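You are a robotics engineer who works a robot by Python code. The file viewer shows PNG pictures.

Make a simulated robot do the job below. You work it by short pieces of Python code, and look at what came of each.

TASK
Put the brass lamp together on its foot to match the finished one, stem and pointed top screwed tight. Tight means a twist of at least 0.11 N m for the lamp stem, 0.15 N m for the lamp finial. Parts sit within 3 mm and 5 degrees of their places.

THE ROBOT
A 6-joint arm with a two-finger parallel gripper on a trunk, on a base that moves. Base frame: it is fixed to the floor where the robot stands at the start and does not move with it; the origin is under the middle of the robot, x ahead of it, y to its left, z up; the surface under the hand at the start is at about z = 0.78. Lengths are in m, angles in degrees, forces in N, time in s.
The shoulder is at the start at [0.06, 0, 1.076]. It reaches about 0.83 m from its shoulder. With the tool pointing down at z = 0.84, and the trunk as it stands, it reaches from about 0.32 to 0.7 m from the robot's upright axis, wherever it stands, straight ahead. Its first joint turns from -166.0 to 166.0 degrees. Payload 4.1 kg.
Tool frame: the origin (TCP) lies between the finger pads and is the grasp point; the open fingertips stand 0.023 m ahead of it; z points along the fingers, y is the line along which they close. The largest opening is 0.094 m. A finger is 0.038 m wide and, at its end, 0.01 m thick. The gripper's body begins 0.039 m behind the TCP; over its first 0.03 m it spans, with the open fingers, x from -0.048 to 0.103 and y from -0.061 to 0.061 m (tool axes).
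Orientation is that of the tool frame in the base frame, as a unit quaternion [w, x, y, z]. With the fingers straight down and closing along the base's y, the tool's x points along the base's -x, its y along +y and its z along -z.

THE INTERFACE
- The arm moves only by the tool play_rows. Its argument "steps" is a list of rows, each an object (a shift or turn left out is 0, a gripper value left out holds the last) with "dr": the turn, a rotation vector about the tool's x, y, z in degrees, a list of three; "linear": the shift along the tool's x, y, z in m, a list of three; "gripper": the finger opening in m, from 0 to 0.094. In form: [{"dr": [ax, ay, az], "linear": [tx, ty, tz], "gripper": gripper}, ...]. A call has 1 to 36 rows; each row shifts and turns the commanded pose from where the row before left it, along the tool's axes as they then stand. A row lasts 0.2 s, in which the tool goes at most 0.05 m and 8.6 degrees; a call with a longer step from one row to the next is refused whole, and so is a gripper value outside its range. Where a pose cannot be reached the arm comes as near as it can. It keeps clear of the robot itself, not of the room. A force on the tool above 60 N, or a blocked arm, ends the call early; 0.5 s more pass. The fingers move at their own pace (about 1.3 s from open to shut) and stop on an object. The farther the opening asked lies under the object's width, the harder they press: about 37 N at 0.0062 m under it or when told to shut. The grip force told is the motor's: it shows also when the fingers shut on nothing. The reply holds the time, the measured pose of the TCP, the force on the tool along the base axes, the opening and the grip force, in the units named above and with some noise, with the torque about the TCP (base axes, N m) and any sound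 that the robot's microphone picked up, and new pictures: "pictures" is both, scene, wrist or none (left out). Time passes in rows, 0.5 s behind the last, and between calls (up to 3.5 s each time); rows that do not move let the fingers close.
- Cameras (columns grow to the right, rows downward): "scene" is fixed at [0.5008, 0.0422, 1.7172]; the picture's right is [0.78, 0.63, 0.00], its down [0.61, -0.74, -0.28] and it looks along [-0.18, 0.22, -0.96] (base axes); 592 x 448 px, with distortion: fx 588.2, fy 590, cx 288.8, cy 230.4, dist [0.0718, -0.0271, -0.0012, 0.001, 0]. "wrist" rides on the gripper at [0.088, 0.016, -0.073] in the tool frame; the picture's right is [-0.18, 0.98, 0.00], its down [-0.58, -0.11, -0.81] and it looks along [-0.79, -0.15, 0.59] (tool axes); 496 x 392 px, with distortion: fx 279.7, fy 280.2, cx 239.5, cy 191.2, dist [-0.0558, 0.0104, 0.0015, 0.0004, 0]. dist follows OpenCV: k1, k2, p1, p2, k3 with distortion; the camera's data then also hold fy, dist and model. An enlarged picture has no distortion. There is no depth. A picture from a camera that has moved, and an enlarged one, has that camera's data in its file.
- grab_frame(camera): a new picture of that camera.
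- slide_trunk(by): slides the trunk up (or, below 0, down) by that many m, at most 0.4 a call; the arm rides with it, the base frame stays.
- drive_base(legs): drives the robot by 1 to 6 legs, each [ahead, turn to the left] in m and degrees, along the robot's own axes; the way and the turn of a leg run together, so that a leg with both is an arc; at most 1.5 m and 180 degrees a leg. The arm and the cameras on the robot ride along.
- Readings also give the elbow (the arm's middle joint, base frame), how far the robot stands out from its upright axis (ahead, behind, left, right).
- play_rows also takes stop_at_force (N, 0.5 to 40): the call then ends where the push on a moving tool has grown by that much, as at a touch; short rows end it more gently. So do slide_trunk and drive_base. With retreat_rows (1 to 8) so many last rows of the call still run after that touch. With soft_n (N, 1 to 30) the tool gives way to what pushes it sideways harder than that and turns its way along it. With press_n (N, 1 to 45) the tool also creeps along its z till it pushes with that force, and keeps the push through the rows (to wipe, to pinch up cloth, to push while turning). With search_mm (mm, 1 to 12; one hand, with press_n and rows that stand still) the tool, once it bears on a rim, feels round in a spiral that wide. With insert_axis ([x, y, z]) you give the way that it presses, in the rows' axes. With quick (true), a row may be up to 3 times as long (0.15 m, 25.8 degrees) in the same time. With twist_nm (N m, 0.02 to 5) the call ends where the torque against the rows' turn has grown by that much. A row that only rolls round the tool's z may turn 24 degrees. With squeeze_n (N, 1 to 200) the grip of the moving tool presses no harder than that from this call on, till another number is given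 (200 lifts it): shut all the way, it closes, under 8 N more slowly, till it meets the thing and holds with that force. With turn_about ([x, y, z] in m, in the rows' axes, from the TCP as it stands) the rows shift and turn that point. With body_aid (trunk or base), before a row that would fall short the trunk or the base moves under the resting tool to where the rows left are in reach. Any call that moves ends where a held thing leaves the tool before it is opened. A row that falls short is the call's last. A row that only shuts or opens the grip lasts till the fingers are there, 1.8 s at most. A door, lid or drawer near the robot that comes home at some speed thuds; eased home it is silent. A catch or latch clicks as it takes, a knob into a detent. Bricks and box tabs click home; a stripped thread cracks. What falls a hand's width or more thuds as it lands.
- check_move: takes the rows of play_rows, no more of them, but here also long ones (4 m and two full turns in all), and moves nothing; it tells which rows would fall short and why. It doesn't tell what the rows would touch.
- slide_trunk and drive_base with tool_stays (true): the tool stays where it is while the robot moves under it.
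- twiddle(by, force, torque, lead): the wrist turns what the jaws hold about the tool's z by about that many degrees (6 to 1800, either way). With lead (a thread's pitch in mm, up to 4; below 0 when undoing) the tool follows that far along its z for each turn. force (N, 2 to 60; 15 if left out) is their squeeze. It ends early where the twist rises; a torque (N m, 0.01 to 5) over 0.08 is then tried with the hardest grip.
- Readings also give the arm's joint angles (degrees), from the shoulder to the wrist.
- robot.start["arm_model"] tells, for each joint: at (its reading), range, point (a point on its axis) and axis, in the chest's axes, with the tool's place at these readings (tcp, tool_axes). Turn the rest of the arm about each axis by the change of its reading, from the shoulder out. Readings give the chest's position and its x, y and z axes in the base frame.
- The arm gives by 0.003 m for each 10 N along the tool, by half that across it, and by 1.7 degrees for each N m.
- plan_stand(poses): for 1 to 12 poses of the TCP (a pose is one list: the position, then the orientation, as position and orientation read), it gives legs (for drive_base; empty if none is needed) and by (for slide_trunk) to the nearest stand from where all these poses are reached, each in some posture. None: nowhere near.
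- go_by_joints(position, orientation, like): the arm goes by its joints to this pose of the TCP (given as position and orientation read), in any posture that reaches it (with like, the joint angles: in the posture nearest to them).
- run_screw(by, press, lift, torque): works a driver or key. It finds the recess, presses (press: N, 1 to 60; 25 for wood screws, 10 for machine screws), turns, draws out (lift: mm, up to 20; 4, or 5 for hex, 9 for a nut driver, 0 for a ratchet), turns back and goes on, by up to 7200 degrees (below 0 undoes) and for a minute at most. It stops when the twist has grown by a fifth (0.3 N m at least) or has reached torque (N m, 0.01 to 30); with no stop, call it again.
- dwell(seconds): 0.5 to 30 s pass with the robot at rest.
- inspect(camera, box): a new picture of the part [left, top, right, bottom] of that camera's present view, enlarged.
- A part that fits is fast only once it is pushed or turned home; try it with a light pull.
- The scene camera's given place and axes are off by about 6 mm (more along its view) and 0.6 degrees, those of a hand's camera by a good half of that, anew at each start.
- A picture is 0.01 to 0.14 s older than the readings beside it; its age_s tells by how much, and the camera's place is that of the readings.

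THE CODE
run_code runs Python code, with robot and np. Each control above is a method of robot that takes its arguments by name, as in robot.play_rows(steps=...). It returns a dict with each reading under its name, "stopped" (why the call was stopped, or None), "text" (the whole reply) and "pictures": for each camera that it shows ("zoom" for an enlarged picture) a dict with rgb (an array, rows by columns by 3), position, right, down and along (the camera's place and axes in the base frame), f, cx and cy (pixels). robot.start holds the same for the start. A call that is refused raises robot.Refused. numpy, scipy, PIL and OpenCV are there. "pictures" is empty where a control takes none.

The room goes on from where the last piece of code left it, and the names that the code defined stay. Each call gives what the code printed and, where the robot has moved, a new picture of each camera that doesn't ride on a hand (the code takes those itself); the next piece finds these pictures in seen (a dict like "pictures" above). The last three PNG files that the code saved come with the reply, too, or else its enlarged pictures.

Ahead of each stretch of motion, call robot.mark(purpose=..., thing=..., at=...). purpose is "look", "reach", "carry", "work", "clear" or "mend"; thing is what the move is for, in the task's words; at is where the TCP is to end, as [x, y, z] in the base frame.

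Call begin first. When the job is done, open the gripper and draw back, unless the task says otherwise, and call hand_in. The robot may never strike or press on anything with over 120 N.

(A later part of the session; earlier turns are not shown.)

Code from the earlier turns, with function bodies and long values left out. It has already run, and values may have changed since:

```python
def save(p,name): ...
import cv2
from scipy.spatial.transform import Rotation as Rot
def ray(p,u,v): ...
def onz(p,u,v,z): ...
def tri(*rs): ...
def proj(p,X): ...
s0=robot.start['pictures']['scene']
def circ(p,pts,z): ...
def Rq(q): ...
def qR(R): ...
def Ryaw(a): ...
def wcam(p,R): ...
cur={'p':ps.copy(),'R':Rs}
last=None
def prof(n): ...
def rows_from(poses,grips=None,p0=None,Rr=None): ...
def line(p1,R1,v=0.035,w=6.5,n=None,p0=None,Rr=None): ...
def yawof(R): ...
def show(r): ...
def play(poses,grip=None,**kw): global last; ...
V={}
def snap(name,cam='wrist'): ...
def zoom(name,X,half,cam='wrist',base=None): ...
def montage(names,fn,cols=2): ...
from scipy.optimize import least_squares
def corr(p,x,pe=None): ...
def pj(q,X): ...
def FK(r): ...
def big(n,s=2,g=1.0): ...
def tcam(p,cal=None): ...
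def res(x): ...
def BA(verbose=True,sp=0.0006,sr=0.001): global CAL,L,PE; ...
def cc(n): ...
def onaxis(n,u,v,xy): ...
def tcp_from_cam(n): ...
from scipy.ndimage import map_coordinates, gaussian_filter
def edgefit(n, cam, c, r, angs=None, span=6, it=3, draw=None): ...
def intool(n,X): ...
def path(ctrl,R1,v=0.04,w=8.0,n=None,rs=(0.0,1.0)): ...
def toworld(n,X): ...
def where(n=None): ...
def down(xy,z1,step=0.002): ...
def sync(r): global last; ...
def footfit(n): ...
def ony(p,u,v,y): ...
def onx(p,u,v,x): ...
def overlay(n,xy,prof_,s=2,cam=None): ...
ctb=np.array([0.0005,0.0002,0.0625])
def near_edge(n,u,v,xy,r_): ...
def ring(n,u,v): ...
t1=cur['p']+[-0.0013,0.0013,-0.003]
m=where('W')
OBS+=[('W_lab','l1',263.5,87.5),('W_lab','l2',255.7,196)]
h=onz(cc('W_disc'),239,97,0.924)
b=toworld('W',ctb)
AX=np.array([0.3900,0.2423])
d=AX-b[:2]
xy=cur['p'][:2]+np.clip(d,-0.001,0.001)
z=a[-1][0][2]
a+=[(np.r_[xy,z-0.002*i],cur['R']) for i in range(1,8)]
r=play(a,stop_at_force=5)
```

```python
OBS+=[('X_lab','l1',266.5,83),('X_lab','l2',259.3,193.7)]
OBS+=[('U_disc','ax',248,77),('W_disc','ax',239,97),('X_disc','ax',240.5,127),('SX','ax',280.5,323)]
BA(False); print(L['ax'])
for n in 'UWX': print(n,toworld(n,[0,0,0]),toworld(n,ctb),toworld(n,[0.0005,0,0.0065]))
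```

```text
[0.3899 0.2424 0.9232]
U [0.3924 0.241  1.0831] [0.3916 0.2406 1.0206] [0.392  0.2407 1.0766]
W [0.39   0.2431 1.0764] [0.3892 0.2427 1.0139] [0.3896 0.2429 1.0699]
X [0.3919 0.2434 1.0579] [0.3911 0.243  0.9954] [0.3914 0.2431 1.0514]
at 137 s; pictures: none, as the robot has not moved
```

```python
def play(poses,grip=None,**kw):
    global last
    g=grip if isinstance(grip,list) else [grip]+[None]*(len(poses)-1)
    start=(cur['p'],cur['R'])
    r=robot.play_rows(steps=rows_from(poses,g),**kw); last=r
    if r['stopped'] is None: cur['p'],cur['R']=poses[-1]
    else:
        m=(np.array(r['position'])+FK(r)[0])/2; best=None; P=[start]+list(poses)
        for (p,R),(q,S) in zip(P[:-1],P[1:]):
            t=np.clip((m-p)@(q-p)/max(1e-12,(q-p)@(q-p)),0,1); x=p+t*(q-p); dd=np.linalg.norm(x-m)
            if best is None or dd<best[0]: best=(dd,x,R*Rot.from_rotvec((R.inv()*S).as_rotvec()*t))
        cur['p'],cur['R']=best[1:]
    show(r); return r
xy=cur['p'][:2]+[-0.0015,-0.0007]; z=cur['p'][2]
a=[(np.r_[xy,z-d],cur['R']) for d in (0,0.001,0.002,0.004,0.007)]
a+=[(np.r_[xy,z],cur['R']) for z in np.arange(1.046,0.9925,-0.0048)]
z=a[-1][0][2]; a+=[(np.r_[xy,z-0.002*i],cur['R']) for i in range(1,6)]
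print(len(a),a[-1][0])
r=play(a,stop_at_force=7,squeeze_n=14)
where('Y'); save(V['Y'],'a.png')
```

```text
22 [0.3914 0.2432 0.9832]
t 141.9 pos [0.3908, 0.243, 0.987] yaw 30.0 z [ 0.0024 -0.0014 -1.    ] F [1.9, 1.7, -2.6] T [0.01, -0.01, -0.02] w 0.0273 g 15.4 j [-36.3, 18.7, 0.0, 112.9, -0.2, 48.4, 6.4] stop stopped in row 22: the force on the tool changed by as much as was asked; the commanded pose now lies on the row's line, as far along as the tool got
cam [0.3908 0.2432 0.9856] fk [0.3913 0.2426 0.9865] read [0.3908 0.243  0.987 ] mean [0.391  0.2429 0.9864] cmd [0.3914 0.2432 0.9867]
at 142 s; pictures: scene, a.png
```

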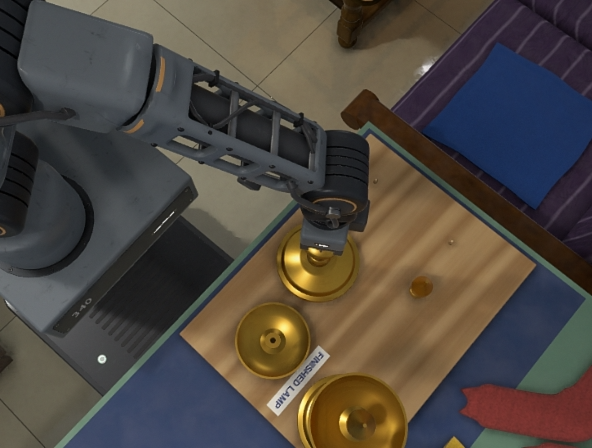

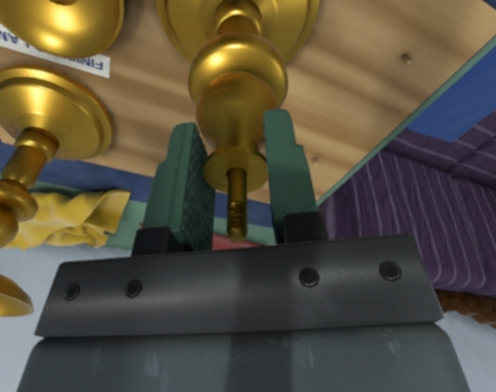

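```python
dr=[]
for n,a0 in (('I_hub',75),('P_hub',100),('J_bowl',125)):
    print(n,edgefit(n,cc(n),L['bowl'],0.012,span=5)[:2],
      edgefit(n,cc(n),np.r_[L['bowl'][:2],0.7995],0.012,angs=a0+np.arange(-65,65,3),span=6,draw=dr)[:2],
      edgefit(n,cc(n),np.r_[L['bowl'][:2],0.795],0.0197,angs=a0+np.arange(-100,100,3),span=6,draw=dr)[:2])
montage(dr,'b.png')
wx,wy=L['bowl'][:2]; p0=cur['p']; tg=np.array([wx,wy,0.834])
robot.mark(purpose='clear',thing='lamp bead (pear-shaped)',at=p0.tolist())
r=play([(p0,cur['R'])],grip=0.036,squeeze_n=37)
robot.mark(purpose='reach',thing='lamp bowl',at=[wx,wy,0.8235])
a=path([[p0[0],p0[1],1.075],[0.405,0.17,1.05],[wx,wy,0.98],[wx,wy,0.90],tg],cur['R'],v=0.036)
print(np.array([p for p,_ in a])[:10])
r=play(a)
where('Z')
V['Z_hub']=robot.inspect(camera='wrist',box=[172,75,305,180])['pictures']['zoom']; dr=[]
e=edgefit('Z_hub',cc('Z_hub'),L['bowl'],0.012,span=12,draw=dr); print(e, intool('Z',e[0]))
montage(['Z']+dr,'a.png')
```

```text
I_hub (array([0.4175, 0.097 , 0.806 ]), np.float64(0.01203)) (array([0.4176, 0.0982, 0.7995]), np.float64(0.0119)) (array([0.4175, 0.0978, 0.795 ]), np.float64(0.01994))
P_hub (array([0.4175, 0.0966, 0.806 ]), np.float64(0.01206)) (array([0.4172, 0.0973, 0.7995]), np.float64(0.01194)) (array([0.4173, 0.0971, 0.795 ]), np.float64(0.01996))
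J_bowl (array([0.4173, 0.0967, 0.806 ]), np.float64(0.01203)) (array([0.4167, 0.0976, 0.7995]), np.float64(0.01186)) (array([0.4169, 0.0973, 0.795 ]), np.float64(0.0199))
t 142.6 pos [0.39, 0.2429, 0.9858] yaw 30.0 z [ 0.001  -0.0039 -1.    ] F [-0.1, 0.0, -0.6] T [0.02, -0.01, 0.01] w 0.0355 g 0.1 j [-36.3, 18.7, 0.0, 113.1, -0.2, 48.3, 6.4] stop None
[[0.3914 0.2432 0.991 ]
 [0.3914 0.2431 0.997 ]
 [0.3915 0.2427 1.0062]
 [0.3917 0.2415 1.0197]
 [0.3923 0.2382 1.0381]
 [0.3943 0.2276 1.059 ]
 [0.3992 0.2012 1.0605]
 [0.4044 0.1726 1.046 ]
 [0.4093 0.1448 1.0254]
 [0.4136 0.1196 1.0002]]
t 146.9 pos [0.418, 0.0965, 0.832] yaw 30.0 z [ 0.0024 -0.0014 -1.    ] F [-0.6, 0.7, -0.2] T [0.02, -0.01, 0.0] w 0.0355 g 0.1 j [-15.2, 35.6, 0.0, 122.7, -0.4, 21.8, -14.3] stop None
cam [0.4166 0.0951 0.8329] fk [0.4162 0.0962 0.8324] read [0.418  0.0965 0.832 ] mean [0.4169 0.0959 0.8324] cmd [0.4175 0.0967 0.834 ]
(array([0.4183, 0.0959, 0.806 ]), np.float64(0.01206), array([244.6577, 258.8132]), 88) [-0.002  -0.0001  0.0269]
at 147 s; pictures: scene, b.png, a.png
```

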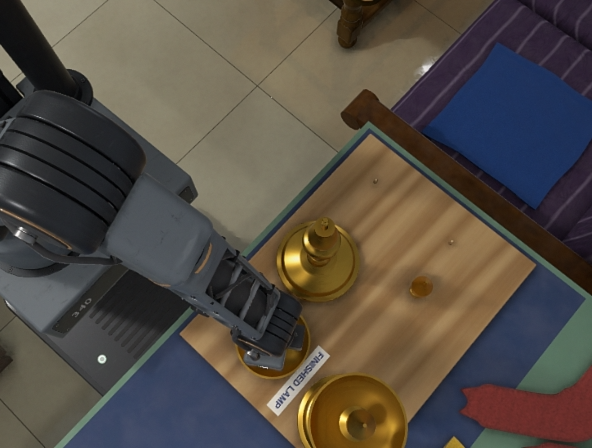

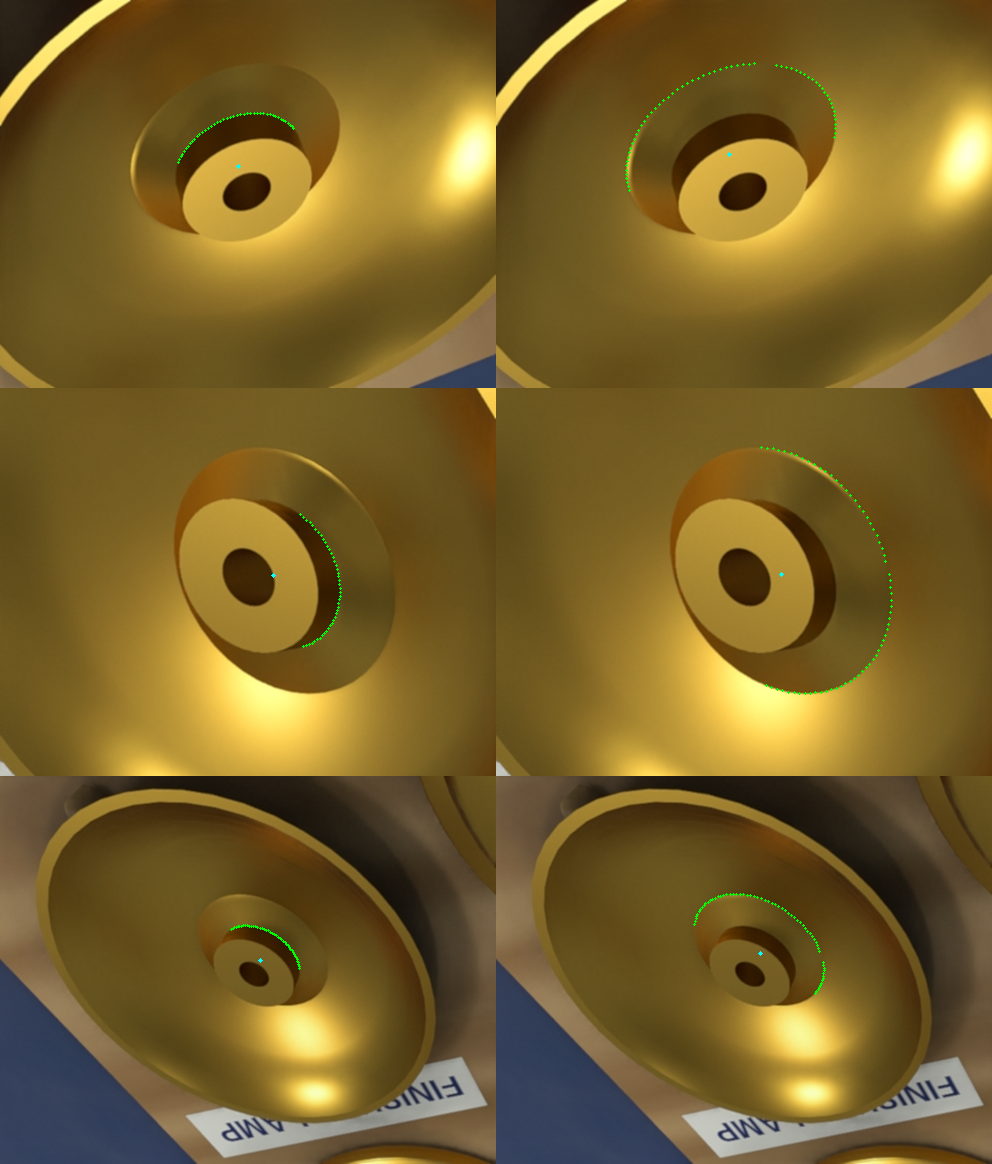

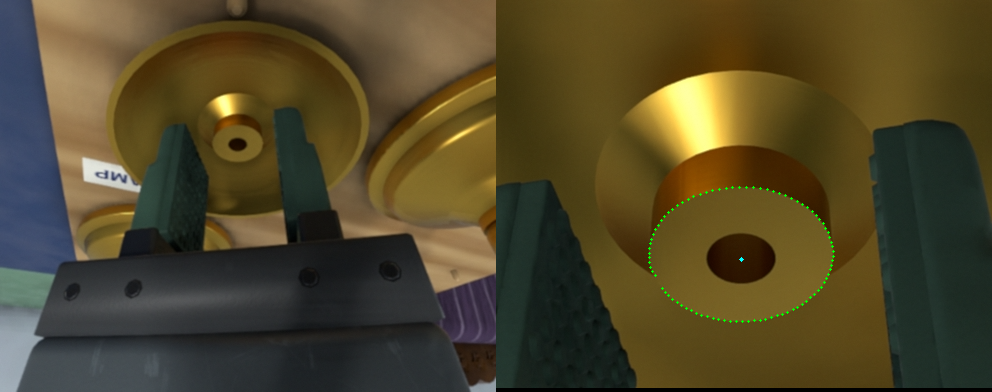

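```python
t1=cur['p']+cur['R'].apply([-0.0012,0,0])
r=play(down(t1[:2],cur['p'][2]-0.0098,0.0025),stop_at_force=3)
V['a_hub']=robot.inspect(camera='wrist',box=[172,90,305,195])['pictures']['zoom']
def held(n,c,r_,span=12,draw=None,angs=None):
    t=tcam(V[n]); e=edgefit(n,t,c,r_,span=span,draw=draw,angs=angs); return t['position']+(e[0]-t['position'])*r_/e[1],e
h,e=held('a_hub',[0,0,0.0166],0.01203); print(h,e)
if h[2]<0.019:
    r=play([(cur['p'],cur['R'])],grip=0.0,squeeze_n=37)
    V['b_hub']=robot.inspect(camera='wrist',box=[172,90,305,195])['pictures']['zoom']; dr=[]
    h,e=held('b_hub',h,0.01203,draw=dr); print(h,e)
    where('b'); montage(['b']+dr,'a.png')
```

```text
t 148.0 pos [0.4177, 0.0963, 0.8232] yaw 30.0 z [ 0.0005 -0.0019 -1.    ] F [0.5, 0.4, -0.2] T [-0.01, -0.02, 0.0] w 0.0355 g 0.0 j [-15.2, 37.3, 0.0, 122.2, -0.4, 20.6, -14.4] stop None
[-0.0013  0.0004  0.0162] (array([-0.0017,  0.0004,  0.0166]), np.float64(0.01208), array([248.1248, 259.6791]), 86)
t 149.2 pos [0.4168, 0.0966, 0.8289] yaw 30.0 z [ 0.  0. -1.] F [-2.2, 1.8, 16.9] T [0.09, 0.08, -0.04] w 0.0 g 28.3 j [-15.2, 36.4, 0.0, 122.2, 0.0, 21.4, -14.8] stop None
[-0.0019 -0.0009  0.0165] (array([-0.0016, -0.0008,  0.0162]), np.float64(0.012), array([238.5636, 262.8681]), 10)
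cam [0.4159 0.0969 0.8288] fk [0.4178 0.0979 0.8284] read [0.4168 0.0966 0.8289] mean [0.4168 0.0971 0.8287] cmd [0.4185 0.0973 0.8242]
at 149 s; pictures: scene, a.png
```

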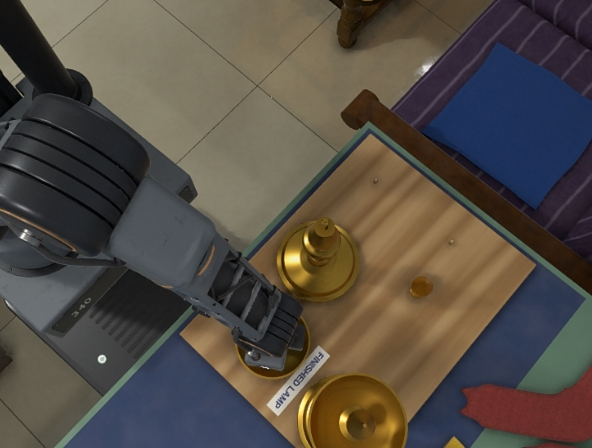

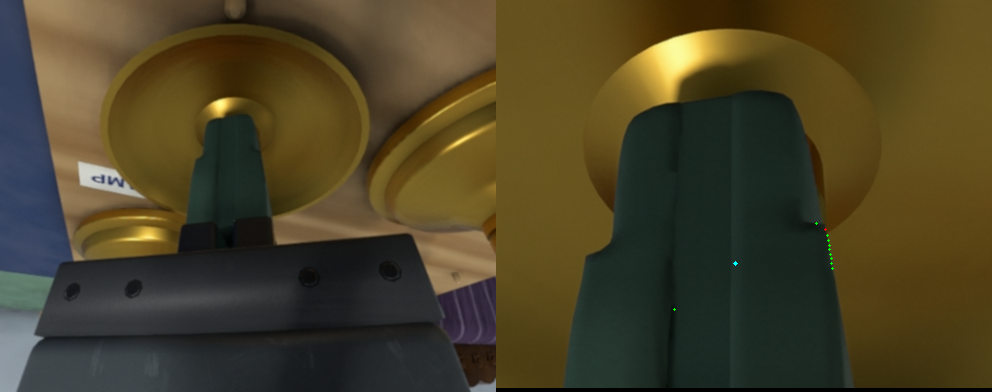

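```python
def sil(n,xy,zrim,cam=None):
    c=cam or cc(n); o=c['position']; h=(o[:2]-xy)/np.linalg.norm(o[:2]-xy); D=np.linalg.norm(o[:2]-xy)
    im=np.asarray(V[n]['rgb']).astype(float)
    dz=np.arange(0.004,-0.012,-0.0005); U=np.array([pj(c,np.r_[xy+h*0.058,zrim+d]) for d in dz])
    v=np.stack([map_coordinates(im[...,ch],[U[:,1],U[:,0]],order=1) for ch in range(3)],1)
    print(n,'elev %.1f'%np.degrees(np.arctan2(o[2]-zrim,D-0.058)),[(round(d*1000,1),tuple(x.astype(int).tolist())) for d,x in zip(dz.tolist(),v)])
for n in ('D_bowl','C_bowl','I_bowl','J_bowl'): sil(n,L['bowl'][:2],0.812)
sil('B_lamp2',np.array([0.574,0.0745]),1.002)
V['b_bowl']=robot.inspect(camera='wrist',box=[90,5,385,238])['pictures']['zoom']
montage([big('D_bowl',1,0.6),big('C_bowl',1,0.6),big('B_lamp',1,0.7),big('b_bowl',1,0.7)],'a.png')
montage([cv2.resize(np.asarray(V[n]['rgb']).astype(np.uint8)[y:y+100,:110],None,fx=4,fy=4,interpolation=cv2.INTER_CUBIC) for n,y in(('N',170),('O',215),('X',160),('Y',235))],'b.png')
```

```text
D_bowl elev 30.5 [(4.0, (170, 128, 47)), (3.5, (135, 88, 22)), (3.0, (134, 89, 25)), (2.5, (134, 89, 26)), (2.0, (138, 101, 36)), (1.5, (146, 116, 50)), (1.0, (145, 118, 51)), (0.5, (145, 118, 54)), (0.0, (97, 72, 24)), (-0.5, (67, 44, 7)), (-1.0, (67, 44, 8)), (-1.5, (68, 44, 9)), (-2.0, (68, 46, 10)), (-2.5, (66, 44, 10)), (-3.0, (66, 43, 11)), (-3.5, (66, 44, 12)), (-4.0, (66, 45, 14)), (-4.5, (66, 45, 16)), (-5.0, (66, 47, 20)), (-5.5, (69, 54, 33)), (-6.0, (55, 45, 30)), (-6.5, (22, 17, 7)), (-7.0, (24, 18, 10)), (-7.5, (25, 19, 12)), (-8.0, (28, 23, 15)), (-8.5, (28, 24, 16)), (-9.0, (29, 25, 16)), (-9.5, (29, 25, 17)), (-10.0, (28, 24, 15)), (-10.5, (30, 25, 17)), (-11.0, (29, 24, 17)), (-11.5, (29, 23, 16))]
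C_bowl elev 39.2 [(4.0, (118, 76, 16)), (3.5, (118, 75, 16)), (3.0, (117, 76, 16)), (2.5, (140, 103, 35)), (2.0, (163, 131, 53)), (1.5, (164, 132, 51)), (1.0, (164, 132, 51)), (0.5, (163, 132, 55)), (0.0, (124, 97, 38)), (-0.5, (65, 43, 7)), (-1.0, (62, 42, 13)), (-1.5, (61, 42, 16)), (-2.0, (61, 43, 18)), (-2.5, (60, 43, 18)), (-3.0, (62, 45, 21)), (-3.5, (59, 44, 24)), (-4.0, (41, 31, 18)), (-4.5, (28, 22, 15)), (-5.0, (28, 22, 16)), (-5.5, (27, 23, 15)), (-6.0, (28, 23, 16)), (-6.5, (28, 23, 16)), (-7.0, (28, 22, 16)), (-7.5, (28, 23, 16)), (-8.0, (28, 24, 16)), (-8.5, (27, 23, 15)), (-9.0, (27, 23, 15)), (-9.5, (28, 24, 16)), (-10.0, (28, 25, 17)), (-10.5, (27, 23, 16)), (-11.0, (27, 23, 15)), (-11.5, (29, 24, 16))]
I_bowl elev 56.5 [(4.0, (216, 196, 102)), (3.5, (253, 244, 133)), (3.0, (255, 247, 129)), (2.5, (254, 247, 128)), (2.0, (255, 248, 129)), (1.5, (254, 246, 128)), (1.0, (254, 246, 128)), (0.5, (255, 248, 132)), (0.0, (247, 240, 133)), (-0.5, (195, 186, 101)), (-1.0, (106, 95, 40)), (-1.5, (49, 36, 8)), (-2.0, (38, 24, 11)), (-2.5, (37, 24, 15)), (-3.0, (34, 23, 15)), (-3.5, (32, 23, 15)), (-4.0, (31, 22, 15)), (-4.5, (31, 23, 15)), (-5.0, (31, 24, 16)), (-5.5, (31, 24, 17)), (-6.0, (31, 23, 17)), (-6.5, (31, 24, 17)), (-7.0, (30, 24, 18)), (-7.5, (29, 23, 17)), (-8.0, (30, 24, 18)), (-8.5, (31, 24, 18)), (-9.0, (31, 24, 17)), (-9.5, (30, 23, 17)), (-10.0, (30, 24, 17)), (-10.5, (31, 24, 17)), (-11.0, (31, 25, 18)), (-11.5, (32, 26, 19))]
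J_bowl elev 58.4 [(4.0, (136, 108, 42)), (3.5, (135, 106, 38)), (3.0, (136, 107, 38)), (2.5, (135, 107, 38)), (2.0, (134, 106, 38)), (1.5, (136, 107, 40)), (1.0, (136, 108, 43)), (0.5, (128, 103, 44)), (0.0, (100, 80, 33)), (-0.5, (56, 41, 11)), (-1.0, (32, 22, 5)), (-1.5, (28, 21, 10)), (-2.0, (26, 21, 13)), (-2.5, (26, 21, 13)), (-3.0, (27, 22, 14)), (-3.5, (27, 22, 14)), (-4.0, (27, 22, 15)), (-4.5, (29, 23, 15)), (-5.0, (30, 24, 15)), (-5.5, (30, 25, 16)), (-6.0, (31, 25, 16)), (-6.5, (31, 25, 17)), (-7.0, (30, 25, 16)), (-7.5, (31, 25, 16)), (-8.0, (32, 26, 17)), (-8.5, (32, 26, 17)), (-9.0, (33, 26, 17)), (-9.5, (33, 26, 17)), (-10.0, (33, 26, 16)), (-10.5, (33, 26, 17)), (-11.0, (33, 26, 17)), (-11.5, (34, 27, 18))]
B_lamp2 elev 30.0 [(4.0, (76, 48, 7)), (3.5, (72, 44, 9)), (3.0, (79, 51, 14)), (2.5, (92, 62, 19)), (2.0, (94, 64, 17)), (1.5, (91, 62, 16)), (1.0, (80, 53, 10)), (0.5, (64, 36, 0)), (0.0, (64, 36, 2)), (-0.5, (63, 35, 1)), (-1.0, (63, 36, 2)), (-1.5, (64, 36, 3)), (-2.0, (60, 35, 2)), (-2.5, (58, 34, 3)), (-3.0, (56, 32, 0)), (-3.5, (59, 35, 3)), (-4.0, (64, 39, 3)), (-4.5, (66, 44, 6)), (-5.0, (75, 56, 15)), (-5.5, (87, 67, 22)), (-6.0, (93, 73, 25)), (-6.5, (95, 74, 25)), (-7.0, (95, 76, 25)), (-7.5, (99, 80, 28)), (-8.0, (101, 81, 29)), (-8.5, (105, 85, 30)), (-9.0, (108, 87, 31)), (-9.5, (113, 91, 33)), (-10.0, (117, 95, 34)), (-10.5, (120, 97, 36)), (-11.0, (124, 100, 37)), (-11.5, (128, 102, 38))]
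at 149 s; pictures: a.png, b.png
```

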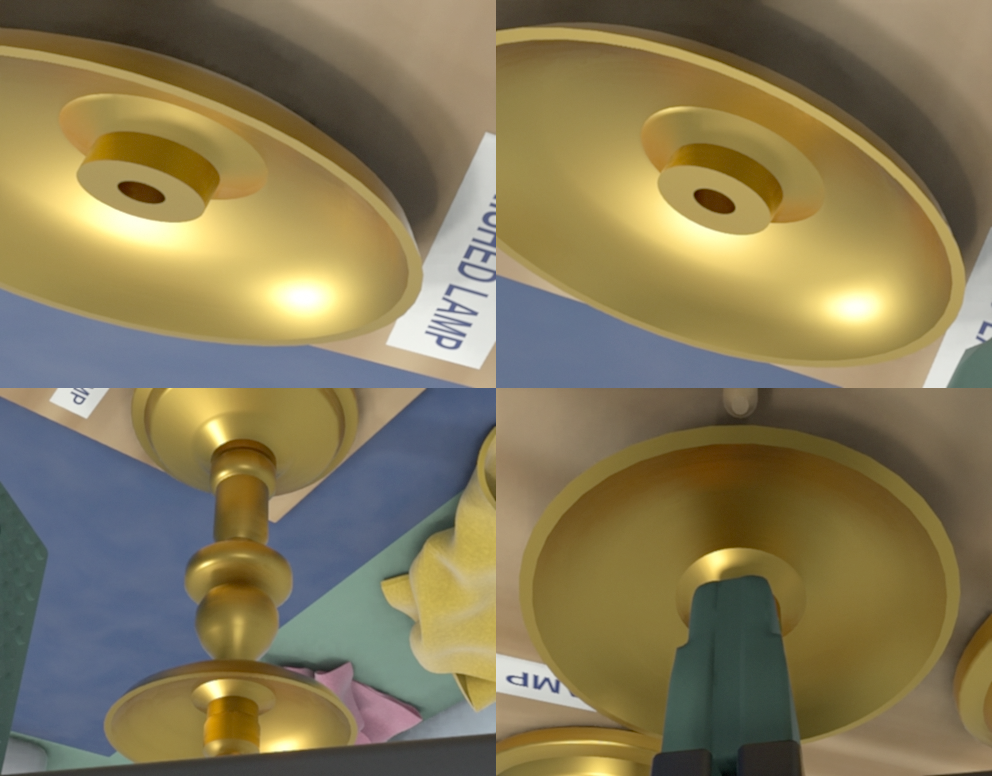

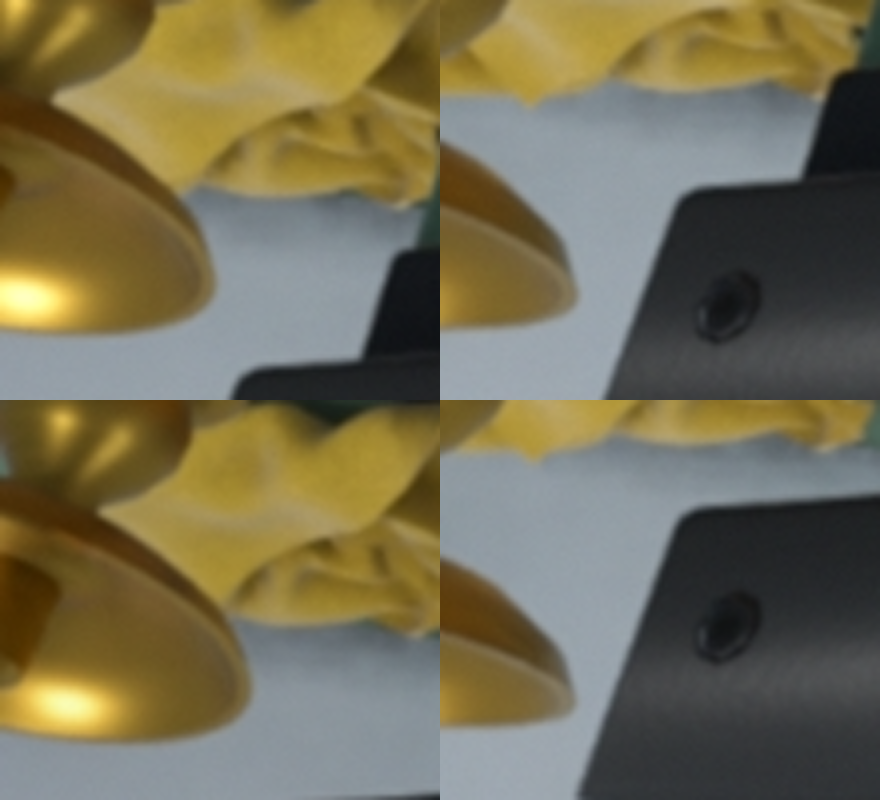

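```python
dr=[]
e=edgefit('b_bowl',cc('b_bowl'),np.r_[L['bowl'][:2],0.812],0.058,span=5,draw=dr); print(e[:2])
Rb=Rot.from_euler('x',40,degrees=True)*Ryaw(0); print(Rb.as_matrix())
yb,zbv=Rb.apply([0,1,0]),Rb.apply([0,0,1])
Eb=np.r_[L['bowl'][:2]+[0,-0.058],0.812]
G=Eb+0.0025*yb+(0.0135-0.023)*zbv; pre=G-0.018*zbv; p0=cur['p']; print(G,pre)
a=path([p0+[0,0,0.03],[G[0],0.04,0.865],G-0.05*zbv,pre],Rb,rs=(0.15,0.85),v=0.025,w=6)
print(len(a)); print(robot.check_move(steps=rows_from(a+[(G,Rb),(G+[0,0,0.25],Rb),(G+[-0.027,0.146,0.25],Rb),(G+[-0.027,0.146,0.19],Rb)]))['text'])
for p,R in a:
    tips=np.array([p+R.apply([sx_*0.019,sy_*0.017,0.023]) for sx_ in(-1,1) for sy_ in(-1,1)]); print(p,round(tips[:,2].min(),4))
```

```text
(array([0.417 , 0.0963, 0.812 ]), np.float64(0.05794))
[[-1.      0.      0.    ]
 [ 0.      0.766   0.6428]
 [ 0.      0.6428 -0.766 ]]
[0.4175 0.0345 0.8209] [0.4175 0.0229 0.8347]
19
every row is in reach
[0.4185 0.0973 0.8257] 0.8026
[0.4185 0.0972 0.8278] 0.8047
[0.4185 0.0969 0.8311] 0.808
[0.4185 0.096  0.8358] 0.8124
[0.4184 0.0939 0.842 ] 0.818
[0.4184 0.0893 0.849 ] 0.8242
[0.4182 0.0814 0.8553] 0.8294
[0.418  0.0706 0.8592] 0.8323
[0.4178 0.0585 0.8613] 0.8335
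[0.4176 0.0459 0.8627] 0.8342
[0.4175 0.0335 0.8631] 0.8342
[0.4175 0.0221 0.8622] 0.8332
[0.4175 0.0132 0.8581] 0.8291
[0.4175 0.0131 0.8499] 0.8211
[0.4175 0.016  0.8441] 0.8153
[0.4175 0.0187 0.8401] 0.8115
[0.4175 0.0206 0.8375] 0.8089
[0.4175 0.022  0.8358] 0.8073
[0.4175 0.0229 0.8347] 0.8061
at 149 s; pictures: scene
```

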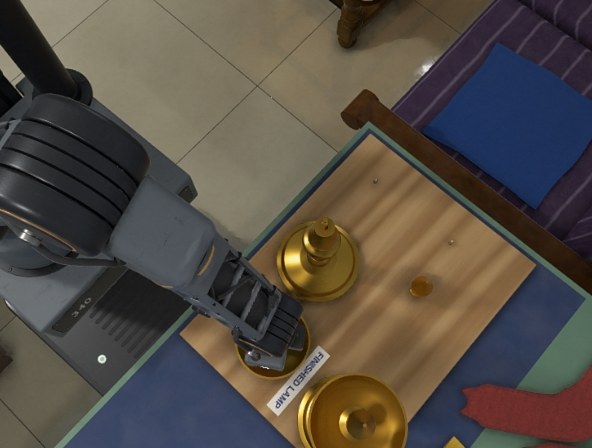

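```python
robot.mark(purpose='mend',thing='lamp bowl',at=G.tolist())
g=[None]*len(a); g[4]=0.014
r=play(a,grip=g)
where('c')
zoom('c_bowl',L['bowl'],115,base=cc('c')); zoom('c_hub',L['bowl'],45,base=cc('c')); dr=[]
e=edgefit('c_hub',cc('c_hub'),L['bowl'],0.012,span=12,draw=dr); print(e)
e2=edgefit('c_bowl',cc('c_bowl'),np.r_[e[0][:2],0.812],0.058,span=4,draw=dr); print(e2)
print('rim edge in tool',intool('c',np.r_[e2[0][:2]+[0,-0.058],0.812]))
montage(['c']+dr,'a.png')
```

```text
t 153.3 pos [0.4174, 0.0222, 0.8332] yaw -0.1 z [ 0.0038  0.646  -0.7633] F [0.1, -0.5, -0.3] T [0.0, 0.01, -0.02] w 0.0139 g 0.0 j [14.5, 42.6, 0.0, 121.0, 59.6, 46.5, -68.2] stop None
cam [0.4153 0.0213 0.8351] fk [0.4175 0.0218 0.8341] read [0.4174 0.0222 0.8332] mean [0.4167 0.0218 0.8341] cmd [0.4175 0.0229 0.8347]
(array([0.4191, 0.0989, 0.806 ]), np.float64(0.0123), array([256.2999, 199.6086]), 74)
(array([0.4159, 0.0982, 0.812 ]), np.float64(0.05914), array([259.4552, 142.5985]), 17)
rim edge in tool [-0.0005 -0.0005  0.0298]
at 153 s; pictures: scene, a.png
```

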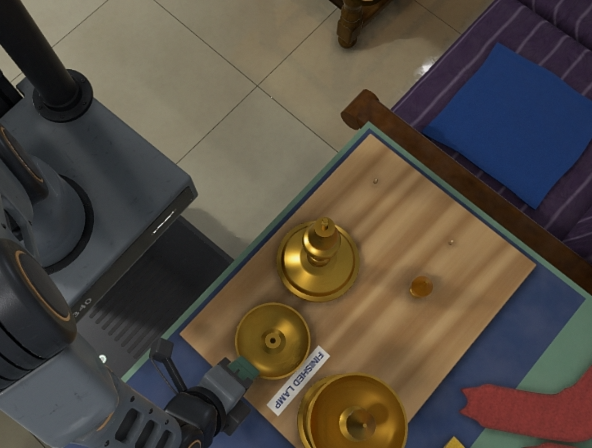

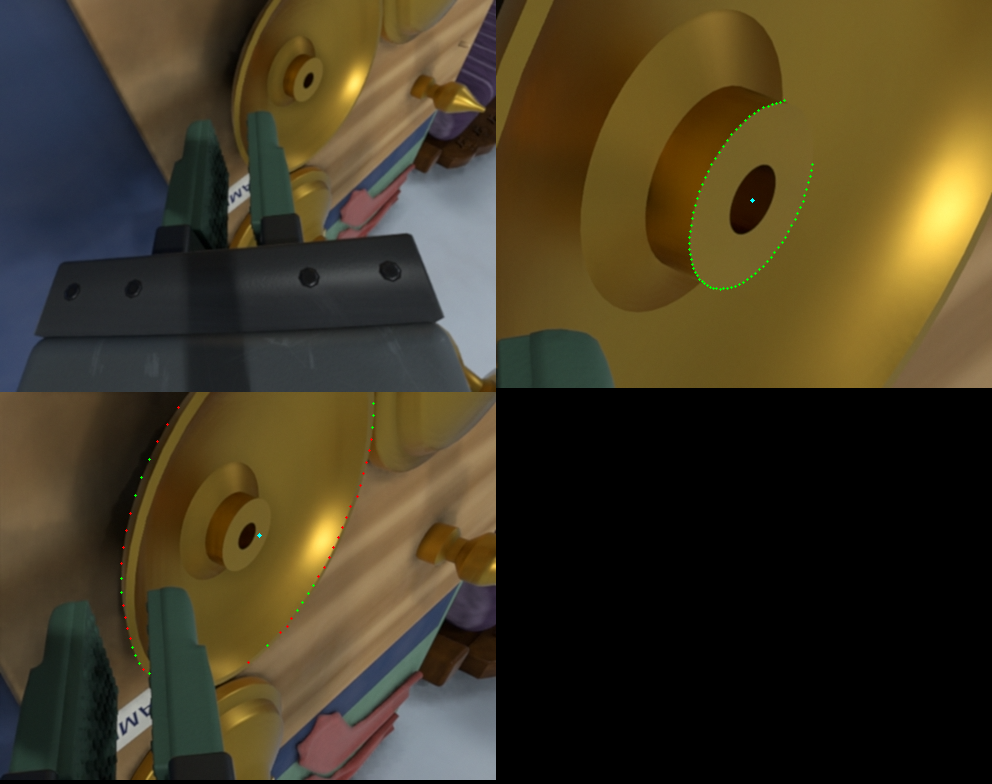

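```python
BC=[(0.01203,0.016,360),(0.0045,0.016,360),(0.012,0.008,140),(0.01995,0.004,200),(0.055,0.022,360),(0.058,0.022,360)]
def pjv(q,X):
    d=X-q['position']; z=d@q['along']
    return np.stack([q['cx']+q['f']*(d@q['right'])/z,q['cy']+q['f']*(d@q['down'])/z],-1)
def bowlfit(names,c0,up0,spans=(0.012,0.006,0.004,0.003),draw=None):
    c0=np.array(c0,float); up0=np.array(up0,float)/np.linalg.norm(up0); cam0=tcam(V[names[0]])['position']
    e1=cam0-c0; e1-=up0*(e1@up0); e1/=np.linalg.norm(e1); B0=np.array([e1,np.cross(up0,e1),up0])
    M=[];T=[]
    for r_,z,arc in BC:
        for a in np.radians(np.arange(-arc/2,arc/2,4 if r_>0.01 else 10)):
            M.append([r_*np.cos(a),r_*np.sin(a),z]);T.append([-np.sin(a),np.cos(a),0])
    M=np.array(M);T=np.array(T); x=np.zeros(5); small=np.hypot(M[:,0],M[:,1])<0.03
    W=lambda x,P: c0+x[:3]+Rot.from_rotvec([x[3],x[4],0]).apply(P)@B0
    ims={n:gaussian_filter(np.asarray(V[n]['rgb']).astype(float),(0.8,0.8,0)) for n in names}
    for it,sp in enumerate(spans):
        D=[]
        for n in names:
            t=tcam(V[n]); im=ims[n]; H,Wd=im.shape[:2]; U=pjv(t,W(x,M)); Tn=pjv(t,W(x,M+T*1e-4))-U
            N=np.c_[Tn[:,1],-Tn[:,0]]; N/=np.linalg.norm(N,axis=1)[:,None]; s=np.arange(-sp*t['f'],sp*t['f'],0.25); I=[];Q_=[]
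            for i in range(len(M)):
                if it==0 and not small[i]: continue
                Q=U[i]+s[:,None]*N[i]
                if Q.min()<1 or Q[:,0].max()>Wd-2 or Q[:,1].max()>H-2: continue
                v=np.stack([map_coordinates(im[...,ch],[Q[:,1],Q[:,0]],order=1) for ch in range(3)],1)
                if (v[:,1]>v[:,0]).any(): continue
                g=gaussian_filter(np.linalg.norm(np.gradient(v,axis=0),axis=1),1.5); k=g.argmax()
                if g[k]<0.7 or k in(0,len(s)-1): continue
                I.append(i);Q_.append(Q[k])
            if I: D.append((n,t,np.array(I),np.array(Q_),N[I]))
        f=lambda x: np.concatenate([((pjv(t,W(x,M[I]))-Q)*N).sum(1)/t['f']*1000 for n,t,I,Q,N in D])
        so=least_squares(f,x,loss='cauchy',f_scale=1.5 if it==0 else 0.6,x_scale=[.001]*3+[.02]*2); x=so.x
    if draw is not None:
        for n in names:
            a=np.asarray(V[n]['rgb']).astype(np.uint8).copy()
            for u in pjv(tcam(V[n]),W(x,M)): cv2.circle(a,(int(round(u[0])),int(round(u[1]))),0,(0,255,255),-1)
            draw.append(a)
    c=W(x,np.zeros((1,3)))[0]; up=W(x,np.array([[0,0,1.]]))[0]-c
    return c,up,len(so.fun),float(np.median(np.abs(so.fun)))
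cw=cc('c')['position']; hubw=cw+(e[0]-cw)*0.01203/e[1]; Rm=tcp_from_cam('c')[1]
dr=[]
c,up,n_,md=bowlfit(['c_hub','c_bowl'],intool('c',hubw-[0,0,0.016]),Rm.inv().apply([0,0,1]),draw=dr); print(c,up,n_,md,Rm.apply(up),toworld('c',c))
Et=c+0.022*up+0.058*Rm.inv().apply([0,-1,0]); print('rim edge in tool',Et)
zoom('c_fin',L['fin']-[0,0,0.037],40,base=cc('c'))
montage(dr+['c_fin'],'a.png')
```

```text
[-0.0013  0.0296  0.0815] [-0.0044  0.6461 -0.7633] 508 0.3389079605434803 [0.002  0.0008 1.    ] [0.417  0.0965 0.792 ]
rim edge in tool [-0.0016 -0.0004  0.0273]
at 153 s; pictures: a.png
```

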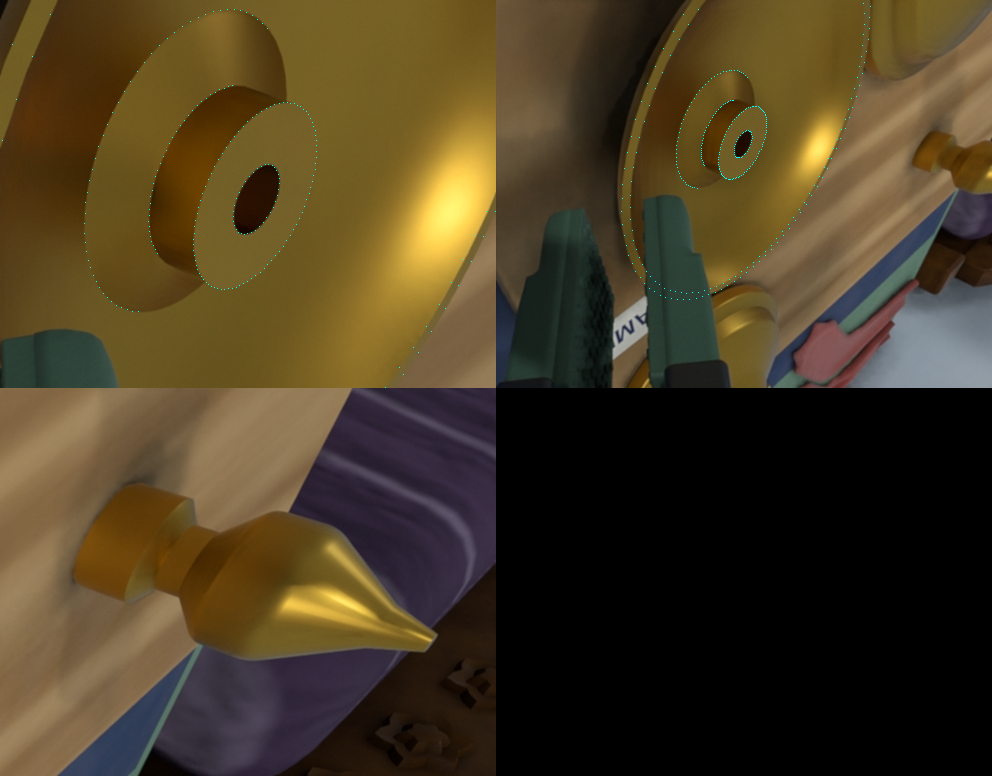

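```python
robot.mark(purpose='reach',thing='lamp bowl',at=G.tolist())
p0=cur['p']; R=cur['R']
a=[(p0+R.apply([-0.0012*min(1,i/2),0.0017*min(1,i/2),0.018*i/5]),R) for i in range(1,6)]
r=play(a,stop_at_force=4)
def bowlsnap(k,c,up,draw=None):
    where(k); X=toworld(k,c+0.016*up); zoom(k+'_bowl',X,115,base=cc(k)); zoom(k+'_hub',X,50,base=cc(k))
    o=bowlfit([k+'_hub',k+'_bowl'],c,up,draw=draw); print(o,'up world',Rq(last['orientation']).apply(o[1]),toworld(k,o[0])); return o[:2]
c,up=bowlsnap('d',c-R.inv().apply(cur['p']-p0),up)
print('rim edge in tool',c+0.022*up+0.058*R.inv().apply([0,-1,0]))
dr=[]
if r['stopped'] is None:
    r=play([(cur['p'],R)],grip=0.0,squeeze_n=200)
    c1_,up1=bowlsnap('e',c,up,dr); montage(['d','e']+dr,'a.png')
else: save(V['d'],'a.png')
```

```text
t 154.7 pos [0.417, 0.0351, 0.8201] yaw -0.1 z [ 0.0038  0.646  -0.7633] F [-0.1, -0.9, -0.3] T [-0.02, -0.05, 0.03] w 0.0139 g 0.0 j [12.5, 44.8, 0.0, 120.6, 62.8, 45.2, -70.0] stop None
cam [0.4164 0.0353 0.8207] fk [0.4183 0.0349 0.8209] read [0.417  0.0351 0.8201] mean [0.4172 0.0351 0.8206] cmd [0.4187 0.0358 0.822 ]
(array([-0.0005,  0.0281,  0.063 ]), array([-0.0039,  0.6455, -0.7638]), 501, 0.3509780789288915) up world [ 0.0001 -0.0007  1.    ] [0.4171 0.0975 0.7907]
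rim edge in tool [-0.0006 -0.0021  0.0089]
t 155.5 pos [0.4176, 0.0349, 0.8214] yaw -0.2 z [ 0.0044  0.646  -0.7633] F [0.7, -0.8, 0.5] T [-0.02, 0.06, -0.04] w 0.0065 g 37.0 j [12.5, 44.7, 0.0, 120.6, 62.7, 45.2, -69.8] stop None
cam [0.4171 0.0343 0.8208] fk [0.4185 0.0347 0.8215] read [0.4176 0.0349 0.8214] mean [0.4178 0.0346 0.8212] cmd [0.4187 0.0358 0.822 ]
(array([-0.0001,  0.0283,  0.0633]), array([ 0.0168,  0.6397, -0.7684]), 516, 0.32925549283825084) up world [-0.0199 -0.008   0.9998] [0.4175 0.0968 0.7907]
at 156 s; pictures: scene, a.png
```

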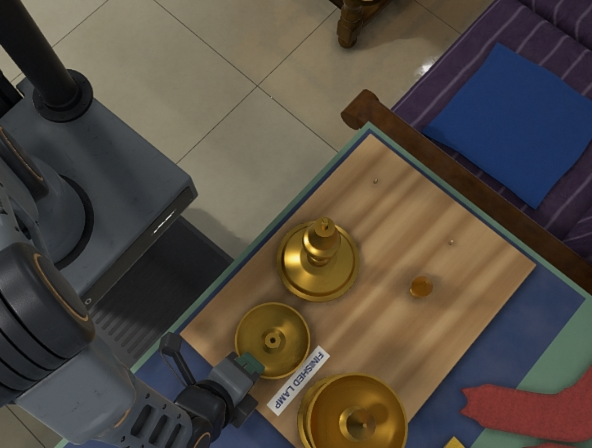

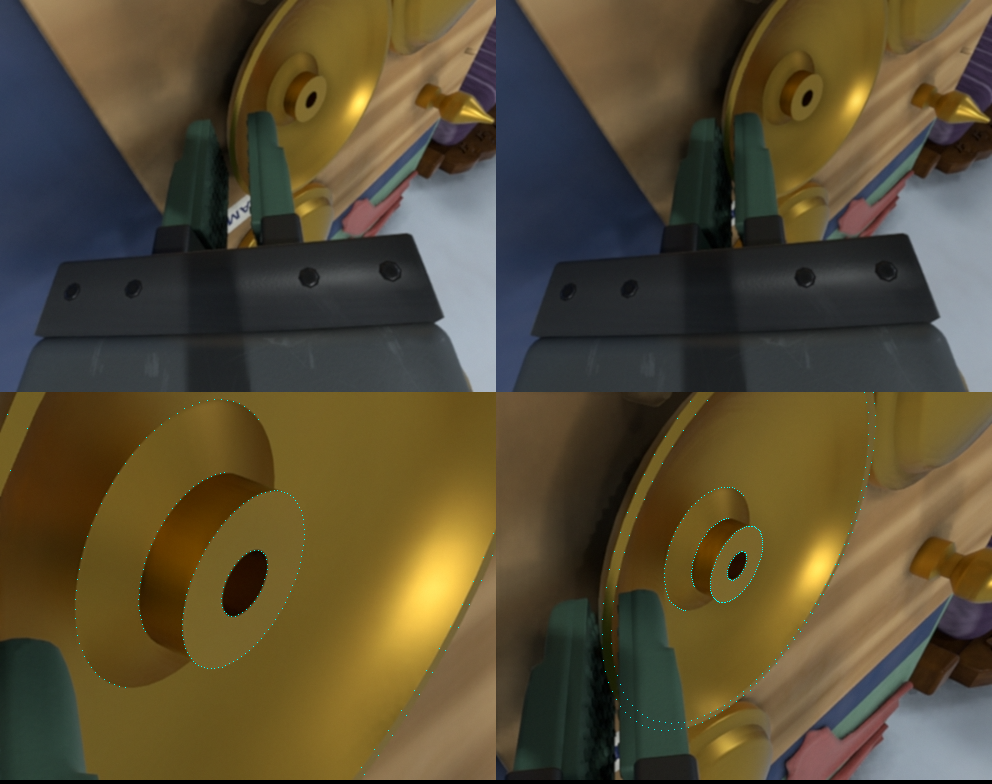

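```python
endp=np.r_[AX,0.98]-cur['R'].apply(c1_)
robot.mark(purpose='carry',thing='lamp bowl',at=endp.tolist())
r=play(path([cur['p']+[0,0,0.025]],cur['R'],n=4))
dr=[]; c2_,up2=bowlsnap('f',c1_,up1,dr); montage(['f']+dr,'a.png')
```

```text
t 156.6 pos [0.4178, 0.036, 0.845] yaw -0.2 z [ 0.0044  0.6397 -0.7686] F [0.3, 0.2, -2.8] T [-0.19, -0.01, 0.03] w 0.0065 g 37.2 j [12.3, 40.0, 0.0, 122.3, 60.2, 46.2, -66.0] stop None
cam [0.4173 0.0351 0.8462] fk [0.4186 0.0352 0.8468] read [0.4178 0.036  0.845 ] mean [0.4179 0.0354 0.846 ] cmd [0.4187 0.0358 0.847 ]
(array([0.0006, 0.0271, 0.0643]), array([ 0.0153,  0.6598, -0.7513]), 524, 0.3400310515284084) up world [-0.0183  0.0266  0.9995] [0.4171 0.097  0.8141]
at 157 s; pictures: scene, a.png
```

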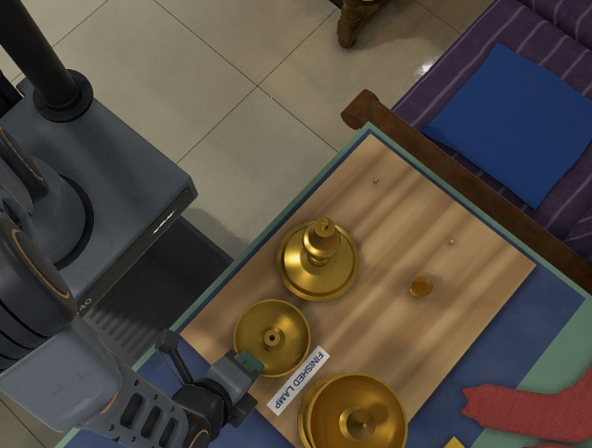

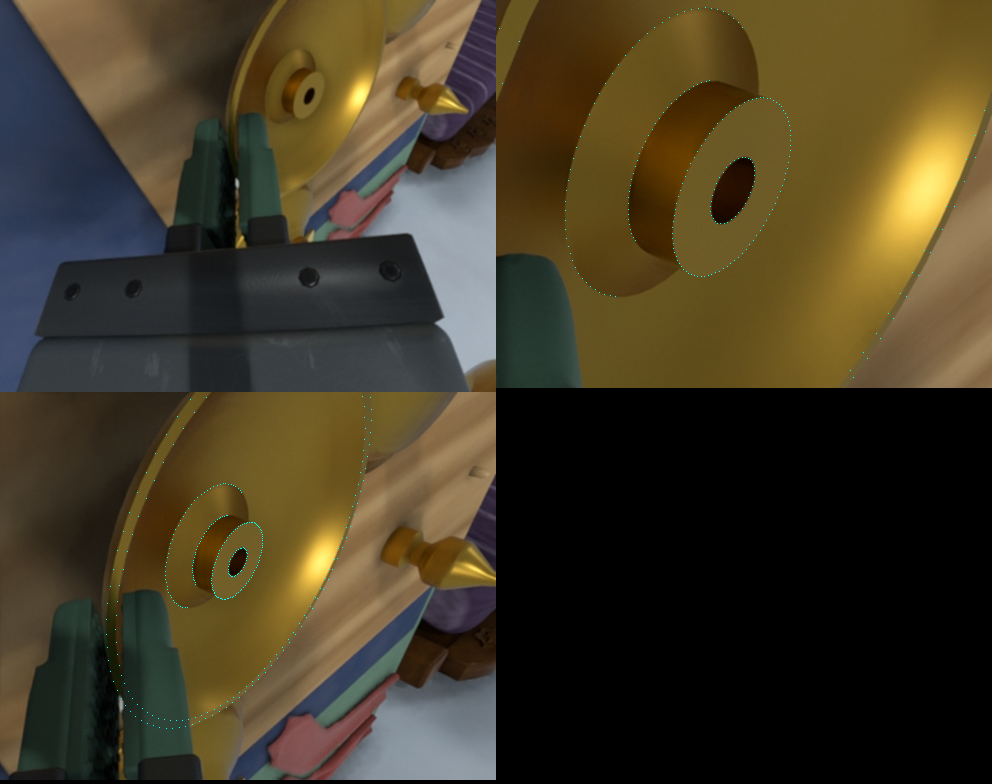

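```python
AX=np.array([0.3899,0.2424])
def level(up):
    u=Rq(last['orientation']).apply(up); return Rot.from_rotvec(np.cross(u,[0,0,1]))
Q=level(up2); R1=Q*cur['R']; Rm1=Q*Rq(last['orientation'])
tg=np.r_[AX,1.021]-Rm1.apply(c2_)+[0.0005,0.0004,0.001]; p0=cur['p']
a=path([[p0[0]-0.005,p0[1],0.95],[p0[0]-0.01,p0[1]+0.02,tg[2]+0.025],[tg[0],tg[1],tg[2]+0.025],tg],R1,v=0.028)
print(len(a)); print(np.array([p+R.apply(c2_) for p,R in a])[8:])
r=play(a)
dr=[]; c3_,up3=bowlsnap('g',c2_,up2,dr); 
zoom('Sg',np.r_[AX,1.02],60,cam='scene',base=corr(s0,CAL))
montage(['g']+dr+['Sg'],'a.png')
```

```text
23
[[0.4129 0.1017 0.9239]
 [0.4117 0.104  0.9494]
 [0.4106 0.1073 0.9761]
 [0.4093 0.1133 1.0027]
 [0.407  0.1266 1.0259]
 [0.4038 0.1471 1.0406]
 [0.4005 0.1695 1.0463]
 [0.3976 0.1901 1.0467]
 [0.3951 0.2075 1.0455]
 [0.3932 0.2215 1.0428]
 [0.3917 0.2317 1.0388]
 [0.3908 0.2382 1.034 ]
 [0.3903 0.2414 1.0292]
 [0.3902 0.2426 1.0254]
 [0.3901 0.2429 1.0223]]
t 161.7 pos [0.3906, 0.1782, 1.0508] yaw -0.1 z [-0.0091  0.667  -0.745 ] F [0.2, 1.1, -3.4] T [-0.22, 0.03, 0.04] w 0.0066 g 37.0 j [-10.4, 5.3, 0.0, 127.1, 54.0, 54.2, -24.8] stop None
cam [0.3908 0.1781 1.0519] fk [0.3916 0.1786 1.0518] read [0.3906 0.1782 1.0508] mean [0.391  0.1783 1.0515] cmd [0.3912 0.18   1.0524]
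(array([0.0007, 0.0269, 0.0642]), array([ 0.016 ,  0.6626, -0.7488]), 496, 0.3423780206583822) up world [-0.0027 -0.0057  1.    ] [0.3898 0.2409 1.0218]
at 162 s; pictures: scene, a.png
```

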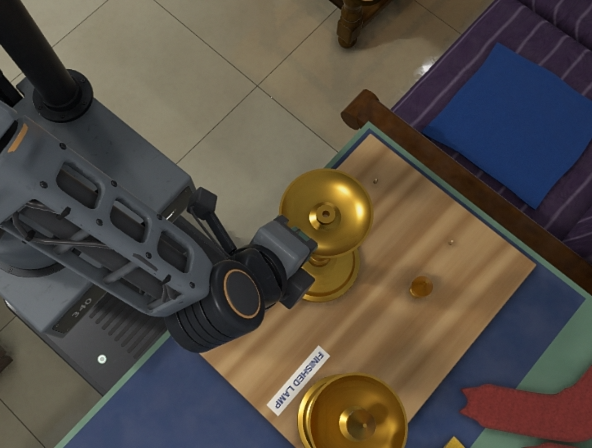

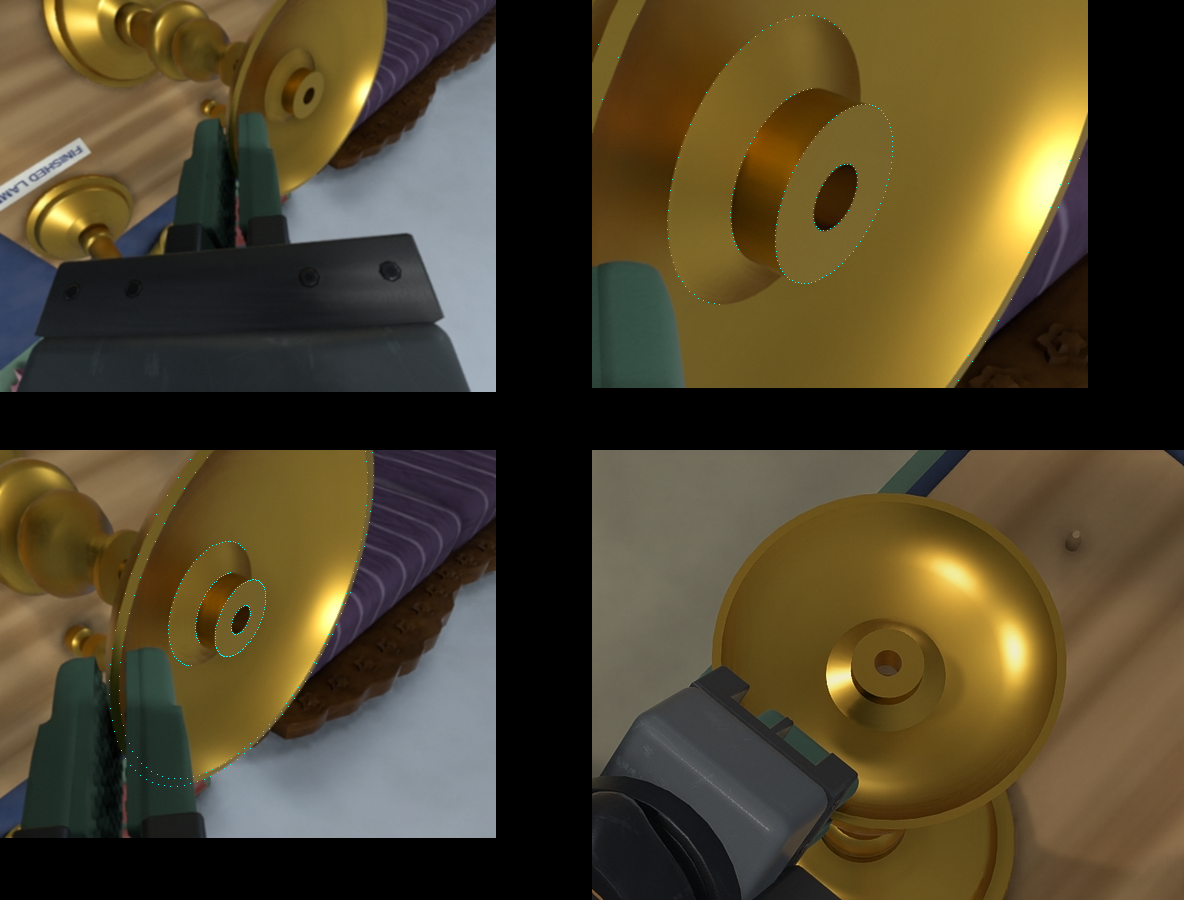

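```python
zoom('Sg2',np.r_[AX,1.035],38,cam='scene',base=corr(s0,CAL)); dr=[]
print(edgefit('Sg2',cc('Sg2'),[0.39,0.241,1.0375],0.012,span=9,draw=dr))
zoom('g_bell',np.r_[AX,0.975],33,base=cc('g')); 
print(edgefit('g_bell',cc('g_bell'),np.r_[AX,0.98],0.0142,angs=np.arange(140,310,3),span=9,draw=dr))
zoom('g_lab',L['l2'],33,base=cc('g')); print([pj(cc('g_lab'),L[k]) for k in('l1','l2')])
montage(dr+['g_lab'],'a.png')
```

```text
(array([0.3894, 0.2404, 1.0375]), np.float64(0.01204), array([288.6564, 223.8473]), 81)
(array([0.3893, 0.2411, 0.98  ]), np.float64(0.01376), array([272.4549, 207.109 ]), 54)
[array([183.2623, 111.8323]), array([253.1012, 198.2123])]
at 162 s; pictures: a.png
```

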